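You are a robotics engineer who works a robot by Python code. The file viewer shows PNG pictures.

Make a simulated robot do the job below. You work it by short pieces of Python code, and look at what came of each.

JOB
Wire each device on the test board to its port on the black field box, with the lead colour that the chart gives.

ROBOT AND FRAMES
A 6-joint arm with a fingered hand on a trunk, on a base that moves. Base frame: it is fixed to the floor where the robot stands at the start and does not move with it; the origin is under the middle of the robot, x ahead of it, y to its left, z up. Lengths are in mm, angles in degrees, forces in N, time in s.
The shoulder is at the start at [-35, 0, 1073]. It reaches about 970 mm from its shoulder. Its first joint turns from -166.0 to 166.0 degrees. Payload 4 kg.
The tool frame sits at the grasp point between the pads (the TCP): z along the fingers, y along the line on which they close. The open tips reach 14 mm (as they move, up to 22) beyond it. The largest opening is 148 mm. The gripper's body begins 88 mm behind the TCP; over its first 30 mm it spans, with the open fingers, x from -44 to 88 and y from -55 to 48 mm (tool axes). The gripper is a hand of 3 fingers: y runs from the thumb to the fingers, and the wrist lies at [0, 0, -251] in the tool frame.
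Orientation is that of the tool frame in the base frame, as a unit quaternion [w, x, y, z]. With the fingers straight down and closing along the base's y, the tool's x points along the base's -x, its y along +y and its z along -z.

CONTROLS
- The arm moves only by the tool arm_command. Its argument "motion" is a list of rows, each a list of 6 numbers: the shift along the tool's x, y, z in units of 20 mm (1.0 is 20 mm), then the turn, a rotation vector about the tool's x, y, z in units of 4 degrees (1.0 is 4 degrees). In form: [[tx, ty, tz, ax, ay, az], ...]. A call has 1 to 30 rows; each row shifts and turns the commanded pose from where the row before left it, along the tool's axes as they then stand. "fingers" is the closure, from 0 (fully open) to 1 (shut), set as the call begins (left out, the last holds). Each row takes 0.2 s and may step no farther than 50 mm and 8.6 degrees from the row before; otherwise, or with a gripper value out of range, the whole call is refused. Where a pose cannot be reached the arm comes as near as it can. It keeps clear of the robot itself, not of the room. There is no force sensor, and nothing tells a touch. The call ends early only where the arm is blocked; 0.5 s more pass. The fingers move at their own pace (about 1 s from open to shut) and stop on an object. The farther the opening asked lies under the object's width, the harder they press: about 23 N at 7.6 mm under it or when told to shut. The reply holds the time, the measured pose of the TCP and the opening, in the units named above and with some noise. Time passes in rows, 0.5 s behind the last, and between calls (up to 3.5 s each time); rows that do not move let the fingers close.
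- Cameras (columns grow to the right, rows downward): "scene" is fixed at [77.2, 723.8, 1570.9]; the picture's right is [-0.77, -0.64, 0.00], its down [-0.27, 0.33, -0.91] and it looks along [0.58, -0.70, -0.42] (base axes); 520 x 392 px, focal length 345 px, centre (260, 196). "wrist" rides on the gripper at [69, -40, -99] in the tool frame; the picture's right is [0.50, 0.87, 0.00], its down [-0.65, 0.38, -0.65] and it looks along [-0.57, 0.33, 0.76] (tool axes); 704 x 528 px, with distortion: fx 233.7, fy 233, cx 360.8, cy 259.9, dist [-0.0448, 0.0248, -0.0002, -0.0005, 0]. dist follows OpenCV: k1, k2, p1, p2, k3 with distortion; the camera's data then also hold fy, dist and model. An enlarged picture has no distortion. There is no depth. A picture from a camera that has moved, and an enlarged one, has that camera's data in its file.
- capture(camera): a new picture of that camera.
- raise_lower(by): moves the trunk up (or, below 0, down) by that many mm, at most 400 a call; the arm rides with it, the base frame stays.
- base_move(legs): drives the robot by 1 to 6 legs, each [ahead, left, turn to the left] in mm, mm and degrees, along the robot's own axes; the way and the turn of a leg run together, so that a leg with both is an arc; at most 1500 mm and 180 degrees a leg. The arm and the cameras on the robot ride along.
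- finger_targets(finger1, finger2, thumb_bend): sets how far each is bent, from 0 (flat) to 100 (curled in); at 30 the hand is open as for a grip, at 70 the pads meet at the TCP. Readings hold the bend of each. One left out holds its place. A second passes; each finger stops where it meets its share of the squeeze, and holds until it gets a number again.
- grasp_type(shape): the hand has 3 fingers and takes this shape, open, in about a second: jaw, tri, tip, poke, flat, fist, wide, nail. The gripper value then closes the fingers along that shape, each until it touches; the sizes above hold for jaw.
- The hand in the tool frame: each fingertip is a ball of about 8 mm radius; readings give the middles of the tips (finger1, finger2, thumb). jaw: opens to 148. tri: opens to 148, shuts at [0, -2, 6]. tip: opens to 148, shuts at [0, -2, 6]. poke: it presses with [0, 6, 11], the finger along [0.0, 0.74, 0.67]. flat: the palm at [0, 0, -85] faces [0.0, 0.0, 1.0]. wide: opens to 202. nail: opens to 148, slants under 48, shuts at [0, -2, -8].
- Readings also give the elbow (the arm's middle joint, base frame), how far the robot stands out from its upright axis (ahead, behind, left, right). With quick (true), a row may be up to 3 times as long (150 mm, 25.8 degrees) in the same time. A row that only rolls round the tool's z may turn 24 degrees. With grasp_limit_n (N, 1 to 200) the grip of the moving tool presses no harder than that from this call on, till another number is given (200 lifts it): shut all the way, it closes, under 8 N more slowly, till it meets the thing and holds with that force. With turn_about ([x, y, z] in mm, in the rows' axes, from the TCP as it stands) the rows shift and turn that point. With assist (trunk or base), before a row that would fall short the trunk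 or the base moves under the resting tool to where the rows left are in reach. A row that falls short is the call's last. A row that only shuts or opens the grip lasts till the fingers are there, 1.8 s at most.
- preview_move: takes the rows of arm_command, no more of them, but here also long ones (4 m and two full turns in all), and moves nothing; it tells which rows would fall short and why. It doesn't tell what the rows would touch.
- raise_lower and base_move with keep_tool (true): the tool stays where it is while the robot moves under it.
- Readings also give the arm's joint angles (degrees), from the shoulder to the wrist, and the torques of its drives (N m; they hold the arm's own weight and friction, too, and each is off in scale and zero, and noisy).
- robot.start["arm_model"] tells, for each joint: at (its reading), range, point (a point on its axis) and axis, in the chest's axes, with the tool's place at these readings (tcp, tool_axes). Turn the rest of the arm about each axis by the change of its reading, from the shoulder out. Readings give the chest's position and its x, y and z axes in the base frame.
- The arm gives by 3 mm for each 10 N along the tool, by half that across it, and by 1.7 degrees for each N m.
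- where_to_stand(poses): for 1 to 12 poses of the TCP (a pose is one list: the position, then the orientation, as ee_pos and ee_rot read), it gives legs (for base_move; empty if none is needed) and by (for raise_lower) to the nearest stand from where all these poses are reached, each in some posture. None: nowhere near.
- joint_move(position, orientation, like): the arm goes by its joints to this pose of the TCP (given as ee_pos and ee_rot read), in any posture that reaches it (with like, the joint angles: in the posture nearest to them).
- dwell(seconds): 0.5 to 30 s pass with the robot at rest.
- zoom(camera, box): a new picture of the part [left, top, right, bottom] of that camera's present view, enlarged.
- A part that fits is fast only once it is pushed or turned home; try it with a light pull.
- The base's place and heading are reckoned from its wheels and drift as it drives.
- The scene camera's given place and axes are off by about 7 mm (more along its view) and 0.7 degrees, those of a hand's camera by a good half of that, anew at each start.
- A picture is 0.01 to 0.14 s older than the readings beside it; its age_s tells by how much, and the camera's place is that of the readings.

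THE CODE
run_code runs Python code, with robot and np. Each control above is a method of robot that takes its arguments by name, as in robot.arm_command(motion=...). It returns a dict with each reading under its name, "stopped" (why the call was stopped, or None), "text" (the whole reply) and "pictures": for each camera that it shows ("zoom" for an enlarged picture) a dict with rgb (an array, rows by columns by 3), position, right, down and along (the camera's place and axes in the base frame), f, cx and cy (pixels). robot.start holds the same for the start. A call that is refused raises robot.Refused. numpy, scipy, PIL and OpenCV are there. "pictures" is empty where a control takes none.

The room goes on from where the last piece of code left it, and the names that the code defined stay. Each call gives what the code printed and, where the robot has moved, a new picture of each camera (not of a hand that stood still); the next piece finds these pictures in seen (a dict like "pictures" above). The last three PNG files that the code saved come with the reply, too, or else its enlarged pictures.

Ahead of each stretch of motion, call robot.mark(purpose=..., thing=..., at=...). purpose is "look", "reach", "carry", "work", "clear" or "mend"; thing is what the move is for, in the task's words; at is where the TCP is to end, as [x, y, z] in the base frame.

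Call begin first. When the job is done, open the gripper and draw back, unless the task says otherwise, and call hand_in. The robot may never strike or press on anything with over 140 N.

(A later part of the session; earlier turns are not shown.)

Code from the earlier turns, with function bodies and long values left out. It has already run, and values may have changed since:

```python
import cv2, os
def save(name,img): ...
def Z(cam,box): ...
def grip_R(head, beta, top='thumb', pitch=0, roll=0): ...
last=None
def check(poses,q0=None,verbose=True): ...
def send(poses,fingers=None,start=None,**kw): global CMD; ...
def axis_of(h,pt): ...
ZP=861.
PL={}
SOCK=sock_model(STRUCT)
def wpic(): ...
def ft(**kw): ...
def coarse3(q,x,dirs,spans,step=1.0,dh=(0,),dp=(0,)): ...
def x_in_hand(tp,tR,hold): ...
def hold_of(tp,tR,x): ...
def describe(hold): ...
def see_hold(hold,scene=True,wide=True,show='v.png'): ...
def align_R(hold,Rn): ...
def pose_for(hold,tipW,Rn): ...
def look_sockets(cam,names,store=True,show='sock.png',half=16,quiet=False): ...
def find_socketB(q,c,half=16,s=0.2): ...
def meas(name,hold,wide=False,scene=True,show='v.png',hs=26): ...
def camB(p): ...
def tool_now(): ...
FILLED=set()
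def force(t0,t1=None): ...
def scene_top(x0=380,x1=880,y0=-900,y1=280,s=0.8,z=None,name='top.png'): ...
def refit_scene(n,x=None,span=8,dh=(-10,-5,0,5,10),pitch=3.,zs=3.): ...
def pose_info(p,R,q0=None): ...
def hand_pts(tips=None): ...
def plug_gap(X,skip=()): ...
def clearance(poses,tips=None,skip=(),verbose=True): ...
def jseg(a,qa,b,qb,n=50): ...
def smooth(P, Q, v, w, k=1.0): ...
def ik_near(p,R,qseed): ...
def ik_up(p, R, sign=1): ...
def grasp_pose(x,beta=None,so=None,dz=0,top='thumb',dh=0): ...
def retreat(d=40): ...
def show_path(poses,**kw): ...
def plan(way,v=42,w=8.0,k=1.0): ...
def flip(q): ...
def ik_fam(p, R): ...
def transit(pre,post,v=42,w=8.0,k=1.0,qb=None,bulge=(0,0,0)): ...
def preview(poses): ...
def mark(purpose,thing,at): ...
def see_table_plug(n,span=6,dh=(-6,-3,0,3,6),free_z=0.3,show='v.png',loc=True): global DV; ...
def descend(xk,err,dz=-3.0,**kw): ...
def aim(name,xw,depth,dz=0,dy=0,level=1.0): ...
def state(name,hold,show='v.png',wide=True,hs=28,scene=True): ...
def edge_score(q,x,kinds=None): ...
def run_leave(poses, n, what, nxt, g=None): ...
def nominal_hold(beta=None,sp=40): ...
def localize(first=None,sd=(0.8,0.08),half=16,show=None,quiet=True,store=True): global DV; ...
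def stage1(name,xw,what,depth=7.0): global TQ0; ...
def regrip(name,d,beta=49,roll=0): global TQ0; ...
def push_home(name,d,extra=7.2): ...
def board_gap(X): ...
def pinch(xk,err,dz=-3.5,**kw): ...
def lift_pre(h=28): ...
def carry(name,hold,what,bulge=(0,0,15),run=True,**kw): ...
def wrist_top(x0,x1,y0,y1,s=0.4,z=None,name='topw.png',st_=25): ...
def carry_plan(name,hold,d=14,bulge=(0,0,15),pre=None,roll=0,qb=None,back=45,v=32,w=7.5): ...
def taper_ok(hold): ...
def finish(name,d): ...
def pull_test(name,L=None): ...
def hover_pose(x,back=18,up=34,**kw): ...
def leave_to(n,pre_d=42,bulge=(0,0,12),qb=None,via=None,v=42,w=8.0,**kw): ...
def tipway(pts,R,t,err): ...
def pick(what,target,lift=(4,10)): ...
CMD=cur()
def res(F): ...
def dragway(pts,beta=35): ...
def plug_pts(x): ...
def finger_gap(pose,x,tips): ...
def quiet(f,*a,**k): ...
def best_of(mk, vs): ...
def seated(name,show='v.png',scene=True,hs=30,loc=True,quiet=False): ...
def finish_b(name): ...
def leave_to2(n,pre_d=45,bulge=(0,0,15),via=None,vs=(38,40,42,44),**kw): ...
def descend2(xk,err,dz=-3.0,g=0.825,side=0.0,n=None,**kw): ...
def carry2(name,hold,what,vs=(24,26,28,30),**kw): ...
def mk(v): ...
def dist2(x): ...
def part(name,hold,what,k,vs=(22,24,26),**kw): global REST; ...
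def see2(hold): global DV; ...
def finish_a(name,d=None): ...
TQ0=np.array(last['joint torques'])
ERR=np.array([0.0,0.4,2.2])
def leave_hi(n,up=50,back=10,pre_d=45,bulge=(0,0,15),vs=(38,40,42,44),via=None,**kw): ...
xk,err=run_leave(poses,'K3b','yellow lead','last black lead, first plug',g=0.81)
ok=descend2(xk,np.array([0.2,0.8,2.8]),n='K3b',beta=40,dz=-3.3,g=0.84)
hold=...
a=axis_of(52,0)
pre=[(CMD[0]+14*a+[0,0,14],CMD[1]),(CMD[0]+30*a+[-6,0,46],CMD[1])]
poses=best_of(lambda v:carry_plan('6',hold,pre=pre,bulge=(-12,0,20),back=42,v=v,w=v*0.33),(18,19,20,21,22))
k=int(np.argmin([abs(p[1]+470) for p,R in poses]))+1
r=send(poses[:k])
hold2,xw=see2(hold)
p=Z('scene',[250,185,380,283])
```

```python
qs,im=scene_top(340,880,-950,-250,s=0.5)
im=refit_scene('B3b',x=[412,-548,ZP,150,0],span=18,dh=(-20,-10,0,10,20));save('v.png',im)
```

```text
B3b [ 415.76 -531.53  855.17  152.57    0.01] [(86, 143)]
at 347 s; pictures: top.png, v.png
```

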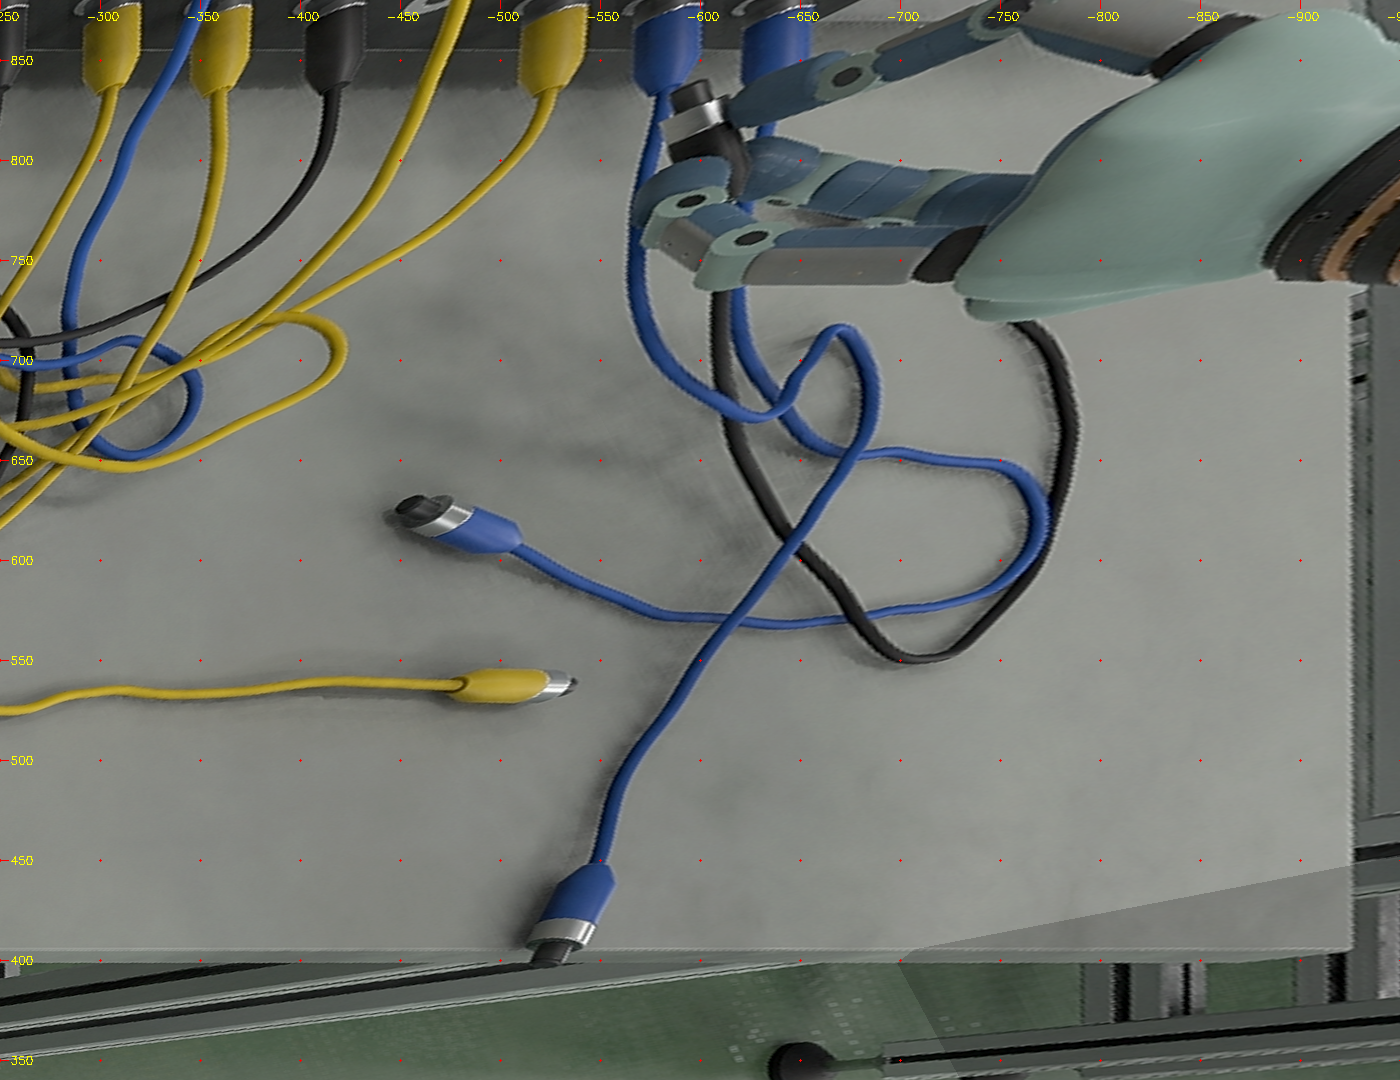

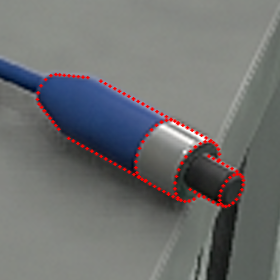

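```python
b=np.degrees(np.arctan2(hold2[1][2],-hold2[1][1]))
pi,Ri=pose_for(hold2,SOCK['6']-[14,0,0],grip_R(0,b));pi=pi-ERR
pm=pi+[-16,-18,22]
def mk(v): return transit([],[(pm,Ri),(pi+[-8,0,8],Ri),(pi,Ri)],bulge=(6,-4,2),v=v,w=v*0.4,k=0.6)
poses=best_of(mk,(13,14,15));show_path(poses)
k=int(np.argmin([np.linalg.norm(p-pm) for p,R in poses]))+1;REST=poses[k:]
r=send(poses[:k]);print(r['fingertips'])
im=refit_scene('B3b',span=25,dh=(-20,-10,0,10,20));save('v.png',im)
```

```text
ok True min j5 2.5 step 5.1 v 13 n 9
ik ok True n 9 end [-28.  39.   0.  83. 116. -26.  82.] min [-28.  25.   0.  83.  99. -26.  76.] max [-17.  39.   0. 104. 116.  -2.  83.] maxstep 5.1
clearance {'board': (23.0, 'tip', 8), 'table': (39.9, 'tip', 8), 'plugs': (14.5, 'j3', 8)}
[[ 740. -467.  932.  -18.   26.  103.  104.   -5.   76.]
 [ 758. -448.  931.  -22.   29.   97.  107.  -13.   80.]
 [ 768. -425.  928.  -26.   33.   91.  113.  -22.   82.]
 [ 775. -404.  917.  -28.   37.   86.  116.  -26.   83.]
 [ 786. -397.  904.  -28.   39.   83.  116.  -26.   82.]]
t 348.3 stop None B [ 772.23 -414.49  926.06] err [ 0.98 -0.93  1.95] [-0.07 -0.14  0.11] w 11.2 bend [68.0, 69.0, 62.0] q [-27.4, 34.7, 0.0, 87.7, 115.4, -24.8, 82.6]
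[[12.7, 1.9, 3.8], [-13.3, 3.3, 3.1], [0.1, -19.5, 5.2]]
B3b [ 415.22 -529.56  855.17  158.39    0.  ] [(95, 145)]
at 348 s; pictures: scene, wrist, v.png
```

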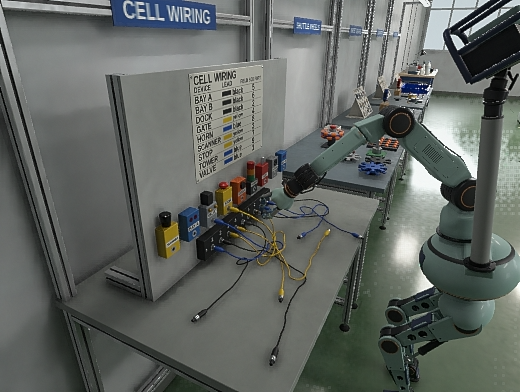

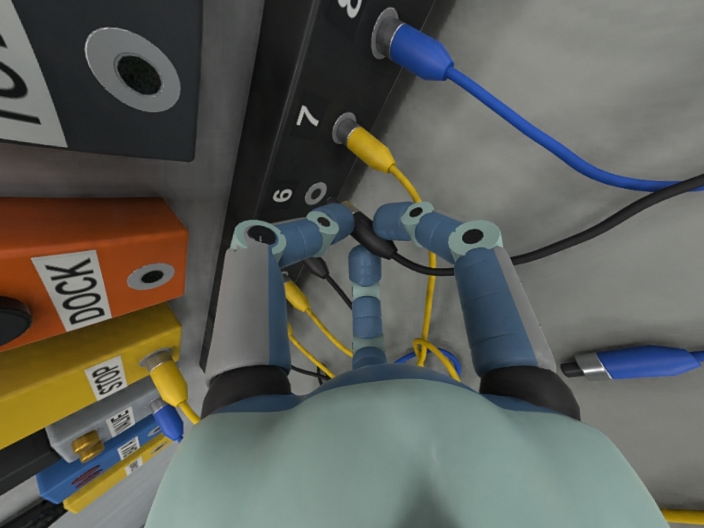

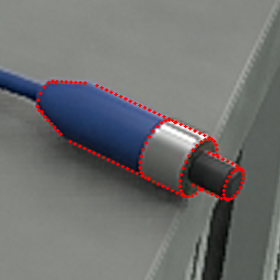

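```python
r=send(REST);print(r['fingertips'])
localize('6');hold,xa,xb=meas('6',hold2,wide=True);print(tool_now()[0]-CMD[0])
```

```text
t 351.5 stop None B [ 787.22 -397.74  905.56] err [ 0.85 -0.58  1.69] [-0.05 -0.1   0.03] w 10.8 bend [69.0, 69.0, 62.0] q [-28.1, 39.5, 0.0, 82.2, 116.6, -25.9, 82.0]
[[12.7, 1.9, 3.8], [-13.3, 3.8, 3.0], [0.1, -19.5, 5.2]]
localize ['6', 'DOCK'] [-0.98 -0.57 -0.82 -0.01  0.04 -0.  ] rms 0.09
wrist: tip [-13.79   1.77   1.51] ang [2.52 5.47] [(51, 129)]
both: tip [-13.93   2.01   0.96] ang [3.51 3.51] [(54, 129), (57, 131)]
hold c [ -2.65 -11.93  18.3 ] beta 35.1 yaw -5.6 pinch at s=40.8 off axis [ 0.33 -2.14 -2.99]
[-0.13 -0.76  2.86]
at 352 s; pictures: scene, wrist, v.png
```

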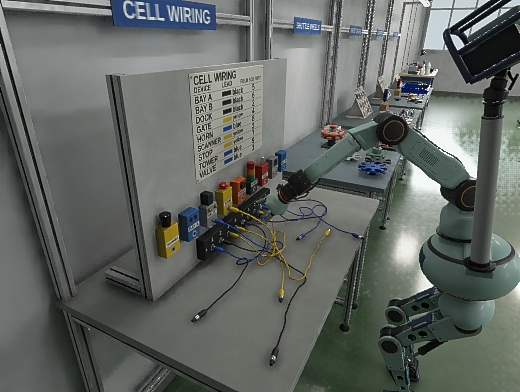

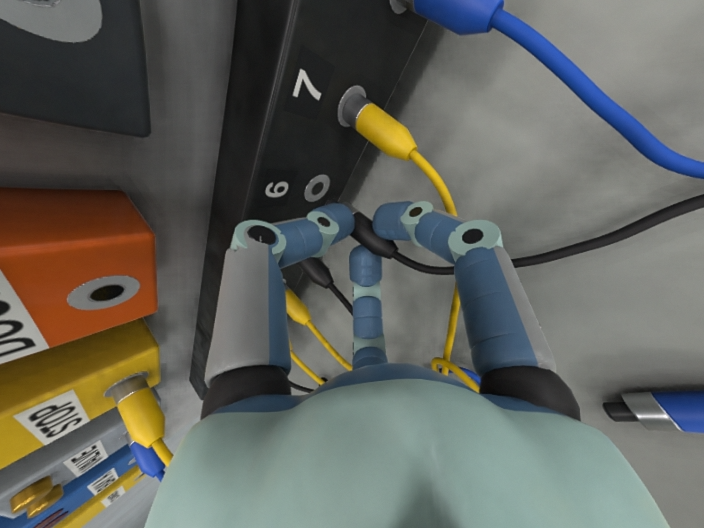

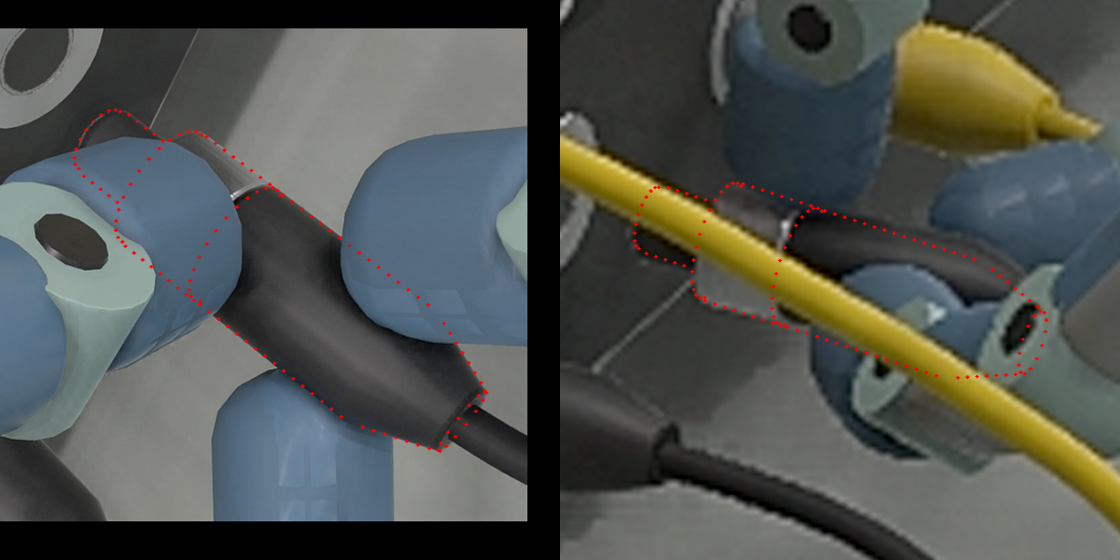

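```python
def stage1(name,xw,what,depth=7.0,level=1.0):
    global TQ0
    TQ0=np.array(last['joint torques'])
    p3,R3=aim(name,xw,-3.5,level=level)
    mark('work',what,p3+[8,0,0])
    n=int(np.ceil((depth+3.5)/2.7))
    poses=plan([(p3-[2,0,0],R3),(p3,R3)],v=5,w=3,k=0.5)+[(p3+[d,0,0],R3) for d in np.linspace(0,depth+3.5,n+1)[1:]]
    ok,Qs=check(poses,verbose=False);assert ok and np.abs(np.diff(Qs,axis=0)).max()<25,Qs
    clearance([(p3+[8,0,0],R3)])
    send(poses)
    return seated(name)
ERR=np.array([0.0,0.0,2.5])
d,xw,hold=stage1('6',xb,'black lead into port 6',depth=8,level=0.7)
```

```text
clearance {'board': (5.7, 'tip', 0), 'table': (40.8, 'tip', 0), 'plugs': (4.6, 'j3', 0)}
t 353.8 stop None B [ 807.26 -398.81  906.96] err [-1.12 -1.39  2.31] [-0.01  0.01  0.29] w 11.9 bend [68.0, 69.0, 62.0] q [-27.2, 42.8, 0.0, 73.7, 130.0, -30.2, 69.3]
localize ['DOCK'] [-0.35  0.15 -0.39 -0.01  0.01  0.01] rms 0.01
SEATED depth 4.5 (scan 4.8) off [ 0.2  -0.11] ang [ 2.68 -1.89] [(38, 127), (31, 131)] force [4.47 0.28 1.41] tool err [-1.72  0.18  2.38]
hold c [ -0.94 -11.48  15.89] beta 39.8 yaw -8.0 pinch at s=39.8 off axis [-0.34  0.17  0.13]
tips [[14.8, 2.0, 3.6], [-11.9, 5.5, 3.3], [0.1, -19.5, 5.2]] [68.0, 69.0, 62.0]
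at 354 s; pictures: scene, wrist, v.png
```

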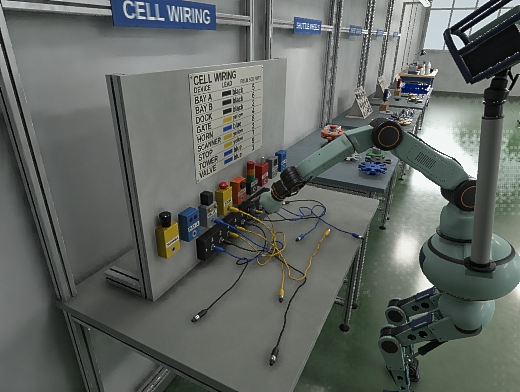

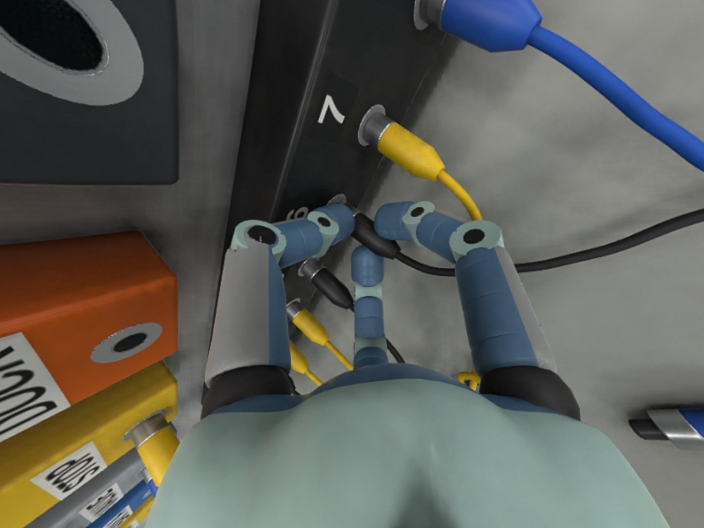

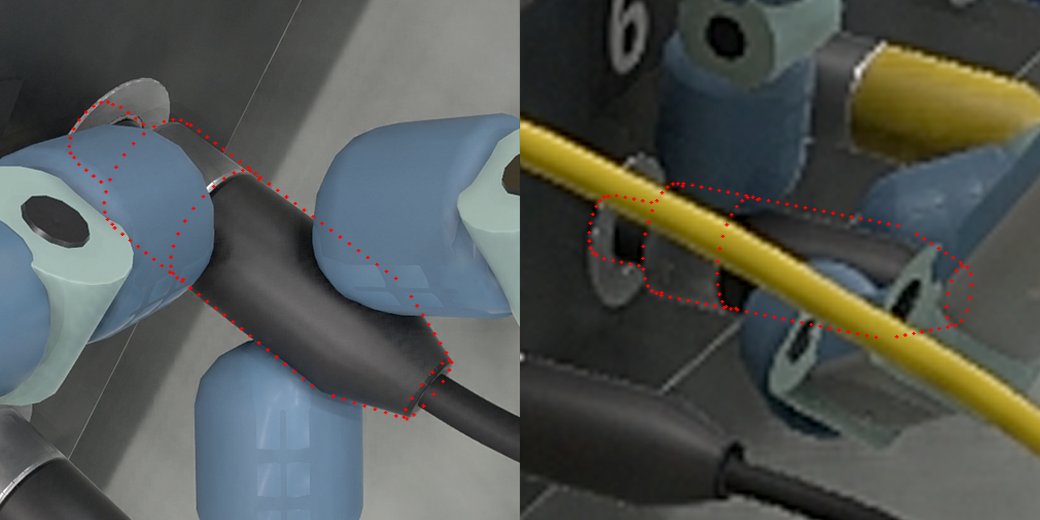

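```python
send([(CMD[0]+[1.8,0,0],CMD[1])]);print(force(TQ0),last['fingertips'])
d,xw,hold=regrip('6',4.8,roll=0)
```

```text
t 354.3 stop None B [ 809.45 -399.09  905.96] err [-0.73 -1.67  1.31] [0.1  0.09 0.24] w 12.2 bend [68.0, 68.0, 62.0] q [-27.2, 43.1, 0.0, 73.3, 130.4, -30.3, 68.9]
[6.19 0.77 0.8 ] [[13.2, 4.8, 3.4], [-11.9, 5.5, 3.3], [0.1, -19.5, 5.2]]
t 355.9 stop None B [ 796.8  -398.43  905.86] err [ 1.23 -1.07  2.13] [ 0.05 -0.02  0.09] w 28.1 bend [63.0, 64.0, 62.0] q [-27.9, 39.5, 0.0, 87.7, 83.3, -23.5, 112.4]
localize ['DOCK'] [-0.54  0.45  0.32  0.01 -0.    0.02] rms 0.05
SEATED depth 5.6 (scan 6.3) off [0.33 0.18] ang [4.02 2.26] [(76, 127), (61, 131)] force [0. 0. 0.] tool err [1.1  0.5  2.52]
hold c [  1.53 -15.2   26.55] beta 46.9 yaw -4.0 pinch at s=52.4 off axis [-3.23  2.45  1.98]
tips [[19.2, 8.7, 5.1], [-18.1, 9.9, 4.8], [0.5, -22.2, 6.9]] [63.0, 64.0, 62.0]
at 356 s; pictures: scene, wrist, v0.png
```

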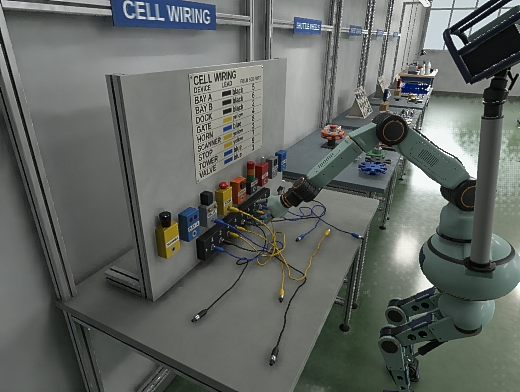

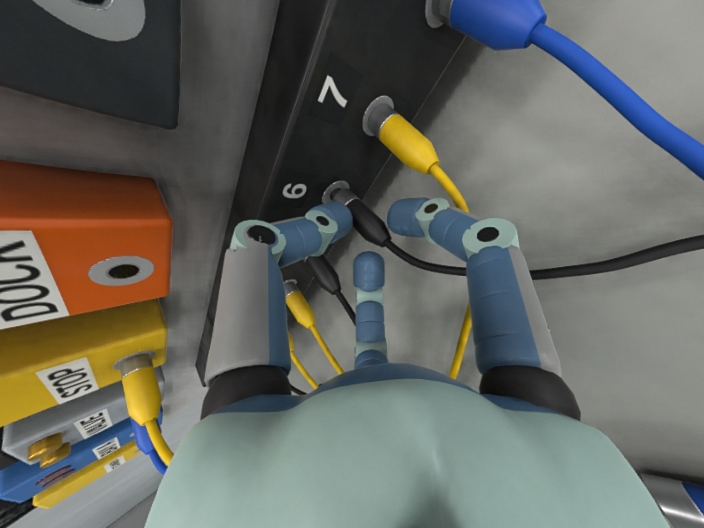

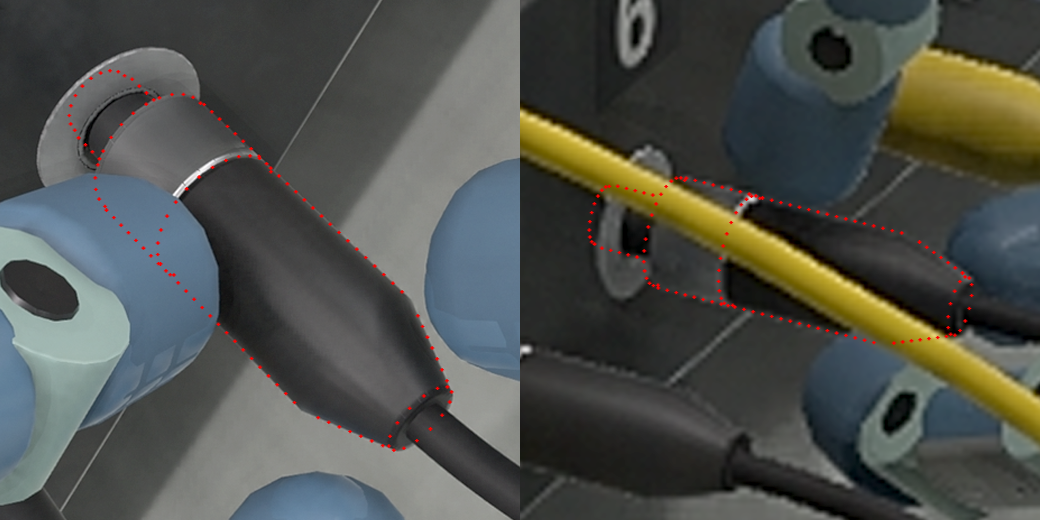

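```python
d,xw,hold=finish_a('6',4.8)
if d>9.3:
    d,xw,hold=pull_test('6',L=8.5)
    if d>9.5: FILLED.add('6');print('DONE')
```

```text
t 357.0 bend [69.0, 71.0, 66.0] w 10.2 tips [[11.3, 4.1, 3.0], [-8.7, 4.2, 2.2], [-0.2, -15.2, 5.6]] None
localize ['DOCK'] [-0.45  0.37  0.09  0.   -0.    0.01] rms 0.03
SEATED depth 7.1 (scan 7.1) off [ 0.19 -0.44] ang [ 1.56 -4.22] [(34, 125), (46, 131)] force [ 3.33  1.62 -3.96] tool err [0.36 0.38 3.68]
hold c [  0.65 -16.91  27.96] beta 53.6 yaw -1.6 pinch at s=52.9 off axis [-0.27  1.53  1.12]
tips [[11.3, 4.1, 3.0], [-8.7, 4.2, 2.2], [-0.2, -15.2, 5.6]] [69.0, 71.0, 66.0]
taper 52.9 -1.9 -0.3
t 358.5 stop None B [ 804.79 -397.95  906.76] err [-3.27 -0.59  3.03] [0.17 0.08 0.05] w 13.8 bend [68.0, 71.0, 66.0] q [-27.5, 40.5, 0.0, 85.5, 86.3, -23.0, 109.1]
localize ['DOCK'] [-0.66  0.44 -0.58 -0.01  0.01  0.02] rms 0.01
SEATED depth 10.6 (scan 10.9) off [ 0.08 -0.44] ang [ 0.36 -2.77] [(35, 125), (33, 131)] force [14.64  1.44 -1.08] tool err [-4.59  1.59  2.64]
hold c [  1.57 -14.75  24.42] beta 51.9 yaw -0.4 pinch at s=50.2 off axis [-0.33  2.39  1.87]
tips [[11.8, 6.8, 3.0], [-8.9, 5.8, 2.0], [0.0, -19.9, 7.6]] [68.0, 71.0, 66.0]
t 359.4 stop None B [ 802.25 -398.31  904.26] err [ 2.69 -0.95  0.53] [ 0.15 -0.13  0.06] w 13.0 bend [69.0, 71.0, 65.0] q [-27.7, 40.1, 0.0, 86.6, 84.1, -23.3, 111.4]
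localize ['DOCK'] [ 0.53 -0.35  0.94  0.02 -0.01 -0.02] rms 0.01
SEATED depth 10.2 (scan 10.1) off [ 0.27 -0.46] ang [ 1.76 -2.93] [(36, 125), (37, 131)] force [ 0.58 -0.51 -0.48] tool err [1.24 0.42 1.77]
hold c [  0.72 -16.91  25.64] beta 52.2 yaw -1.7 pinch at s=51.8 off axis [-0.33  1.91  1.47]
tips [[11.5, 4.8, 3.1], [-8.8, 4.2, 0.9], [0.9, -20.3, 8.2]] [69.0, 71.0, 65.0]
DONE
at 359 s; pictures: scene, wrist, v1.png, v0.png, v.png
```

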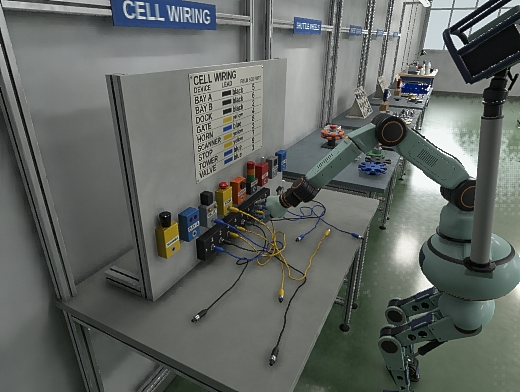

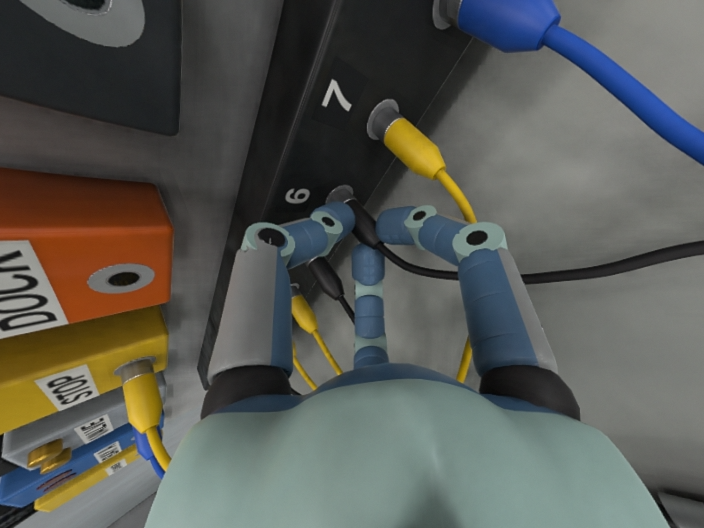

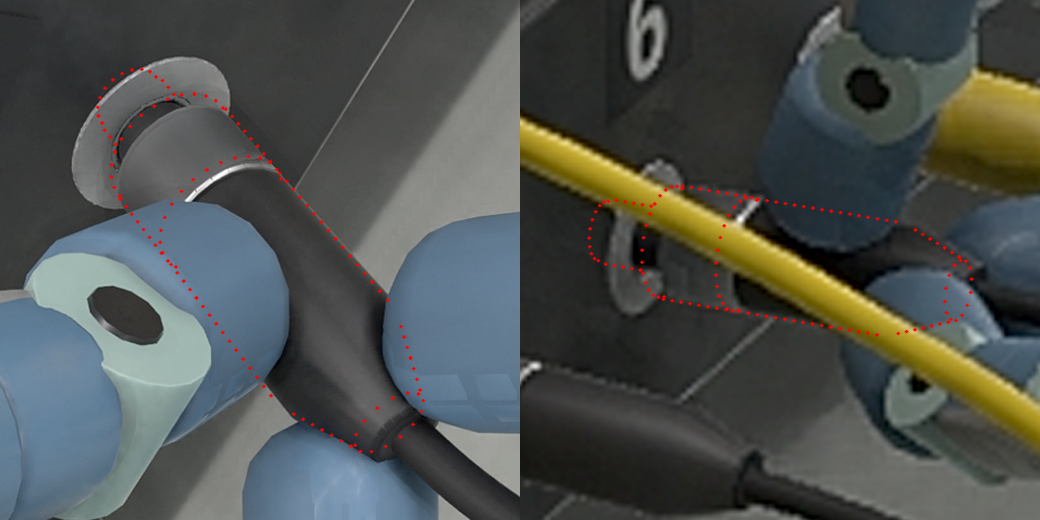

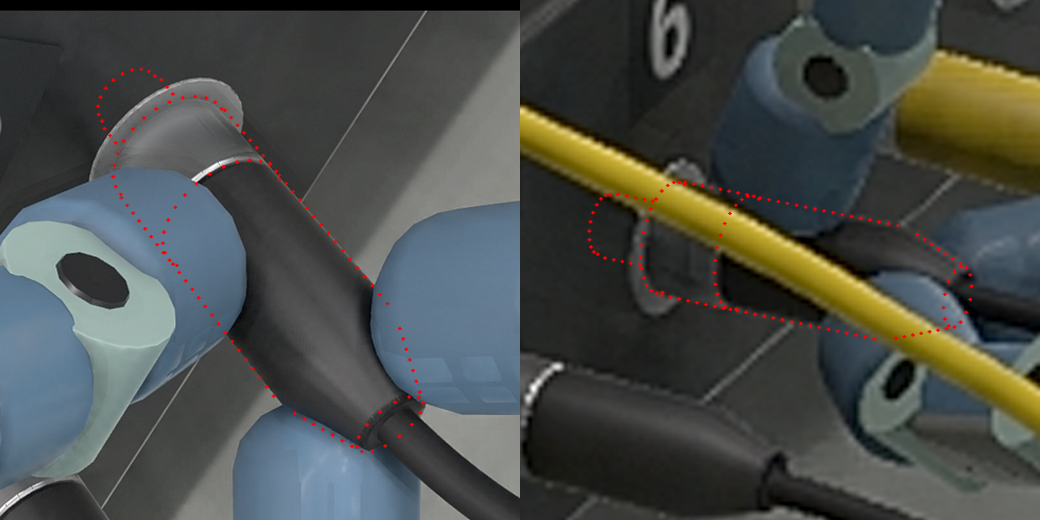

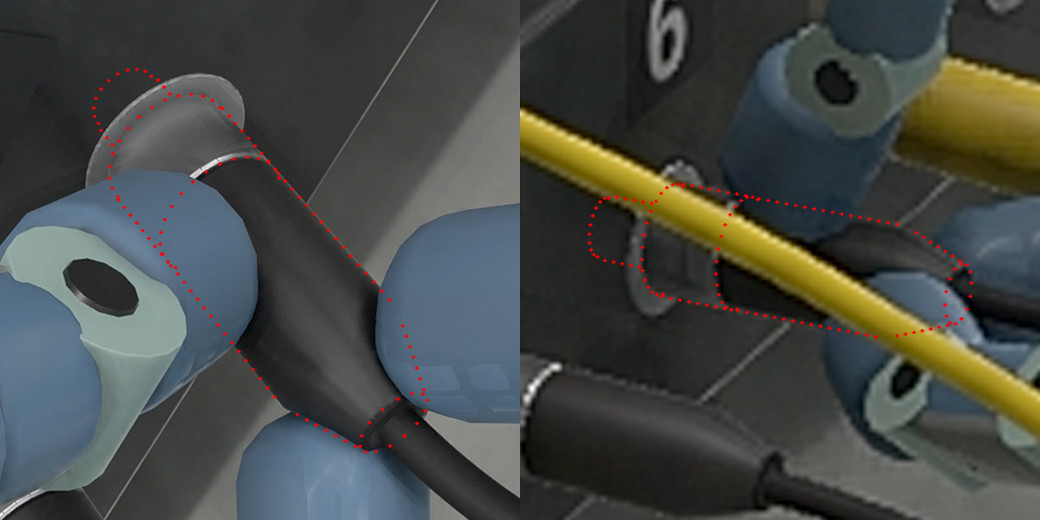

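```python
qs,im=scene_top(340,880,-950,-250,s=0.5)
p=Z('scene',[262,185,372,268]);save('b.png',cv2.resize(p['rgb'],None,fx=2.2,fy=2.2,interpolation=cv2.INTER_CUBIC))
```

```text
at 359 s; pictures: top.png, b.png
```

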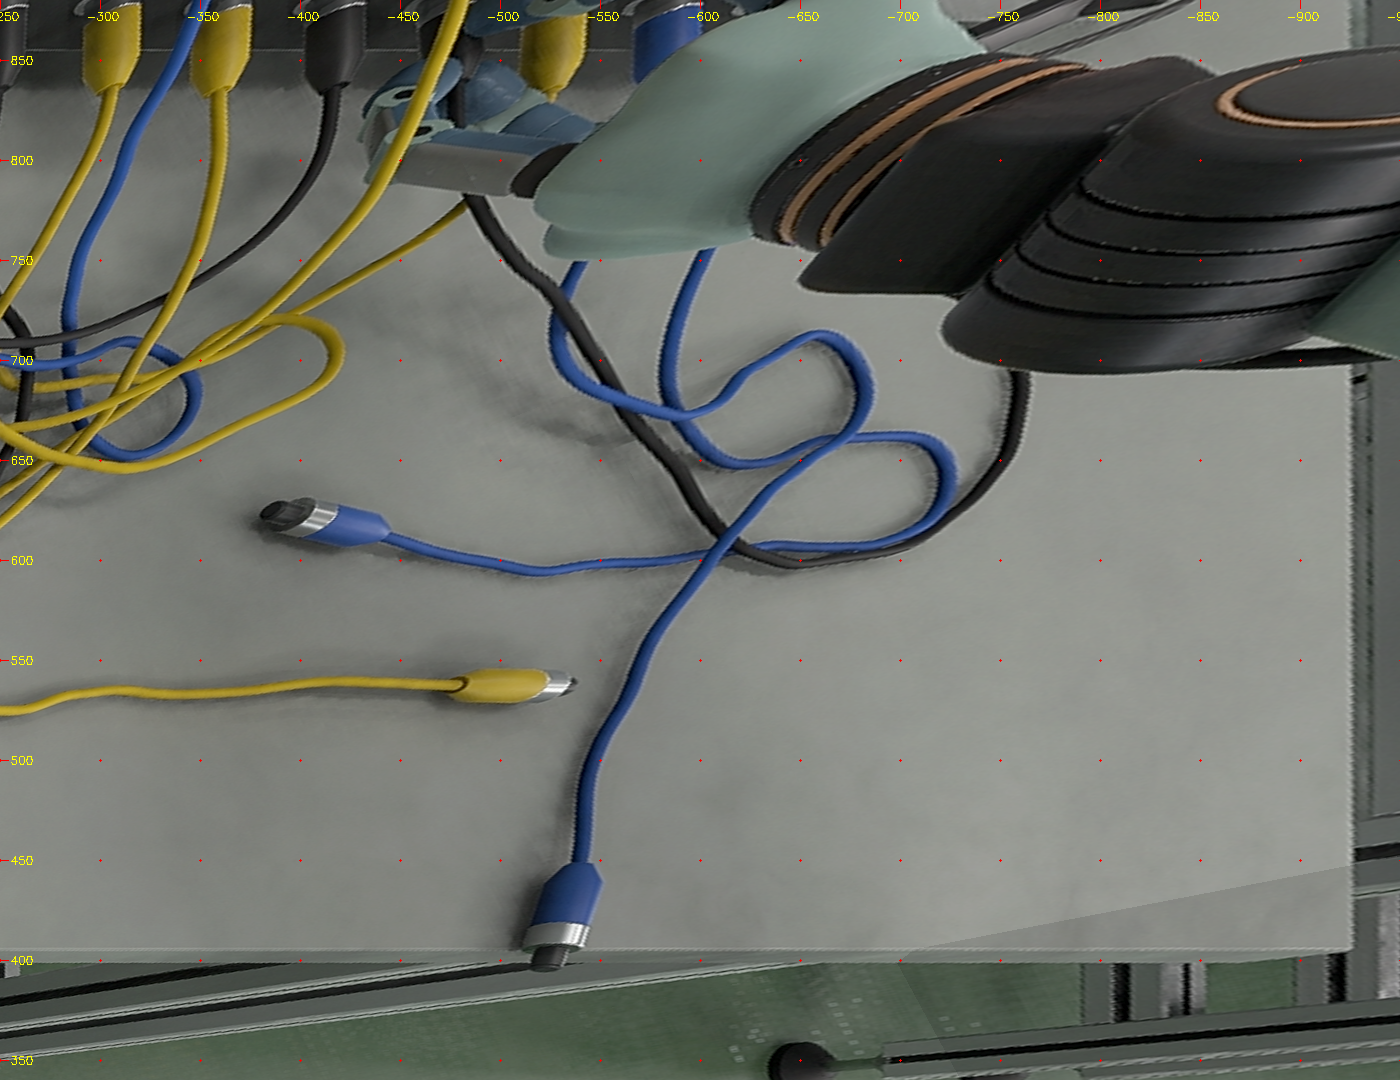

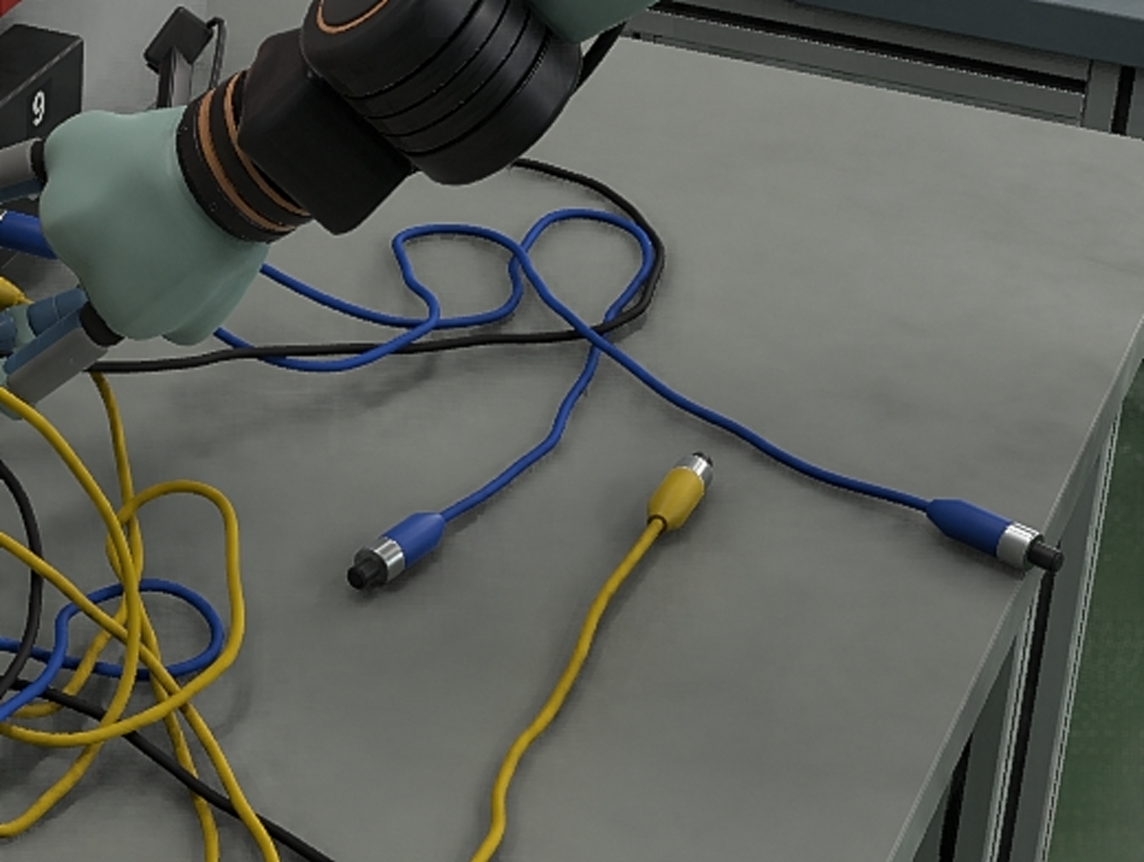

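```python
quiet(refit_scene,'B3b',span=8);quiet(refit_scene,'B2b',x=[620,-408,ZP,78,0],span=10);print(PL['B3b'],PL['B2b'])
for b in(36,40,44):
    p,R=grasp_pose(PL['B3b'],beta=b);print(b,ik_fam(p,R))
PL['K3a']=np.array([775,-668,ZP,45,0.])
poses=leave_hi('K3a',up=55,back=20,bulge=(-25,0,25),beta=42)
```

```text
[ 414.72 -528.4   855.17  162.06    0.02] [ 620.6  -405.14  855.17   77.02   -0.  ]
36 (array([-10.17,  28.33,   0.  , 109.75,  15.83,  65.72,  17.24]), True)
40 (array([ -9.33,  30.79,   0.  , 106.97,  16.64,  70.01,  16.29]), True)
44 (array([ -8.58,  33.32,   0.  , 104.19,  17.36,  74.25,  15.51]), True)
ok True min j5 2.5 step 10.5 v 40 n 11
ik ok True n 11 end [16. 33.  0. 93. 66. 43. 70.] min [-29.  20.   0.  87.  65. -24.  70.] max [ 16.  40.   0. 108.  84.  43. 112.] maxstep 10.5
clearance {'board': (10.0, 'tip', 0), 'table': (39.1, 'tip', 0), 'plugs': (9.9, 'j3', 0)}
[[ 800. -397.  904.  -28.   40.   87.   84.  -23.  112.]
 [ 762. -417.  941.  -27.   30.   98.   83.  -20.  110.]
 [ 739. -491.  958.  -16.   22.  106.   75.   -3.  103.]
 [ 731. -571.  960.   -3.   20.  107.   74.   15.   88.]
 [ 737. -649.  946.   10.   25.  101.   68.   33.   77.]
 [ 748. -695.  920.   16.   33.   93.   66.   43.   70.]]
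at 359 s; pictures: 2376_zoom.png, 2378_zoom.png
```

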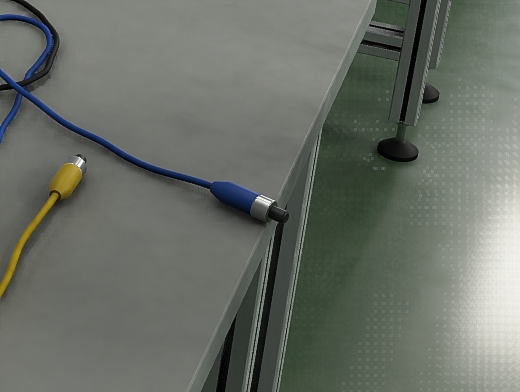

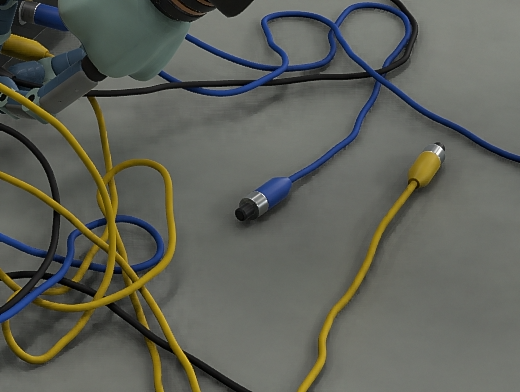

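```python
mark('reach','last black lead, second plug',grasp_pose(PL['K3a'])[0])
r=send(poses,fingers=0.81);DV=None
qs,im=wrist_top(640,900,-820,-560,s=0.3,z=ZP-1)
```

```text
t 362.7 stop None B [ 749.19 -696.5   920.76] err [ 0.79 -1.9   1.07] [ 0.09 -0.07  0.13] w 28.2 bend [63.0, 62.0, 63.0] q [16.3, 32.9, 0.0, 91.8, 64.9, 43.5, 70.4]
at 363 s; pictures: scene, wrist, topw.png
```

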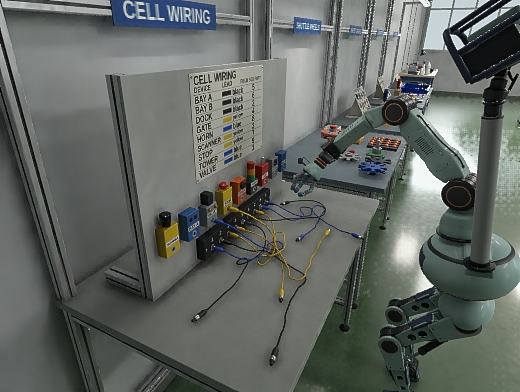

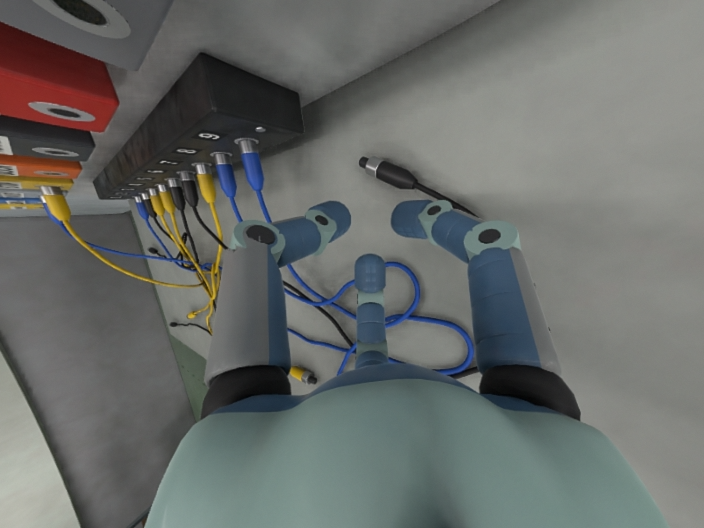

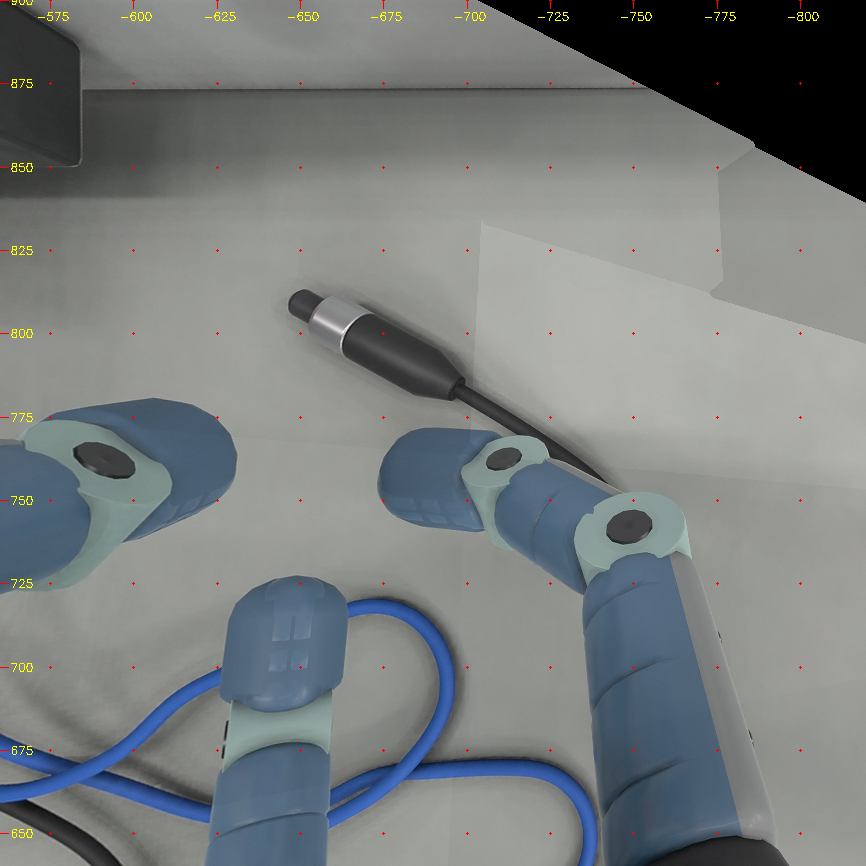

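```python
PL['K3a']=np.array([800,-668,ZP,60,0.]);xk,err=see_table_plug('K3a')
for beta in(42,46,50):
    for dh in(0,-6,-12):
        p,R=grasp_pose(np.r_[xk[:2],ZP,xk[3],0.],beta=beta,dh=dh,so=42.5)
        cam=p+R@np.array([72,-42,-112.])
        print(beta,dh,cam.round(0),[clearance([(p+[0,0,z],R)],verbose=False)['board'][:2] for z in(0,10,25)])
p=Z('scene',[283,140,343,185]);save('b.png',cv2.resize(p['rgb'],None,fx=2,fy=2,interpolation=cv2.INTER_CUBIC))
```

```text
K3a [ 799.93 -667.07  854.14   60.82    0.31] [(120, 127)] moved [-0.07  0.93 -1.03  0.82  0.31] tool err [ 0.78 -1.6   2.  ]
42 0 [ 833. -756.  979.] [(-9.4, 'cam'), (-13.6, 'cam'), (-13.6, 'cam')]
42 -6 [ 825. -760.  979.] [(-3.5, 'cam'), (-6.1, 'cam'), (-6.1, 'cam')]
42 -12 [ 817. -764.  979.] [(3.6, 'cam'), (1.8, 'cam'), (1.8, 'cam')]
46 0 [ 828. -764.  975.] [(-4.3, 'cam'), (-9.2, 'cam'), (-9.5, 'cam')]
46 -6 [ 820. -767.  975.] [(2.2, 'cam'), (-1.1, 'cam'), (-1.2, 'cam')]
46 -12 [ 812. -770.  975.] [(9.9, 'cam'), (7.5, 'cam'), (7.4, 'cam')]
50 0 [ 824. -771.  972.] [(1.1, 'cam'), (-4.4, 'cam'), (-5.5, 'cam')]
50 -6 [ 815. -774.  972.] [(8.2, 'cam'), (4.3, 'cam'), (3.5, 'cam')]
50 -12 [ 806. -776.  972.] [(16.4, 'cam'), (13.4, 'cam'), (12.9, 'cam')]
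at 363 s; pictures: v.png, b.png
```

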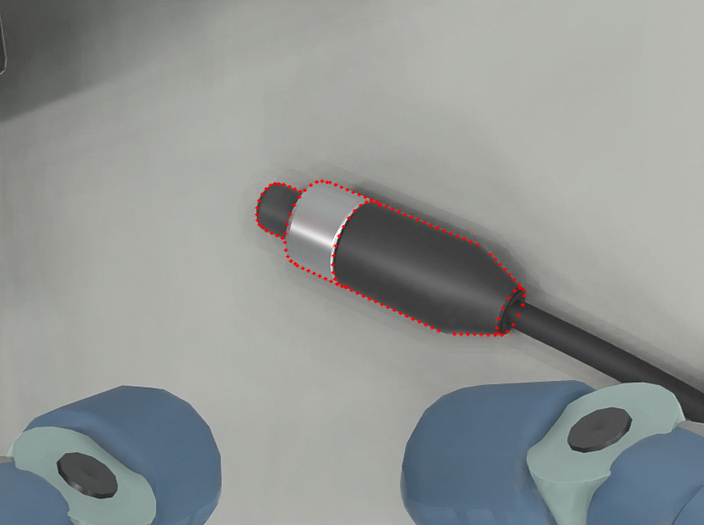

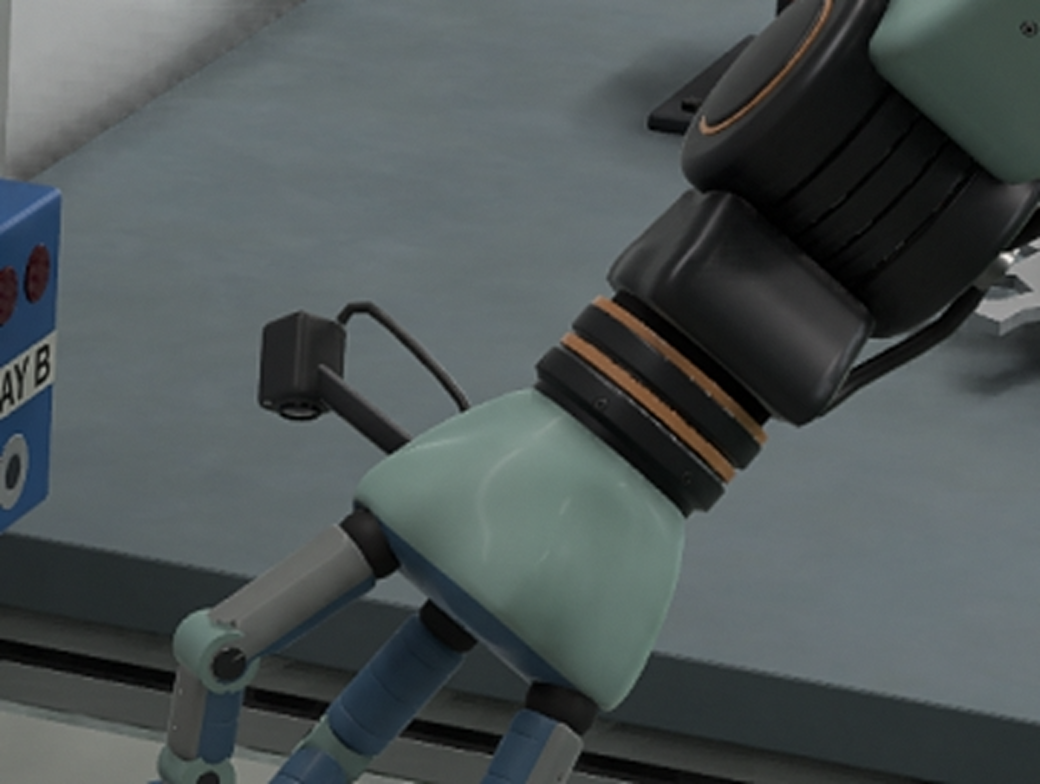

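```python
qs,im=scene_top()
save('w.png',wpic()['rgb'])
save('s.png',robot.capture(camera='scene')['pictures']['scene']['rgb'])
```

```text
at 363 s; pictures: top.png, w.png, s.png
```

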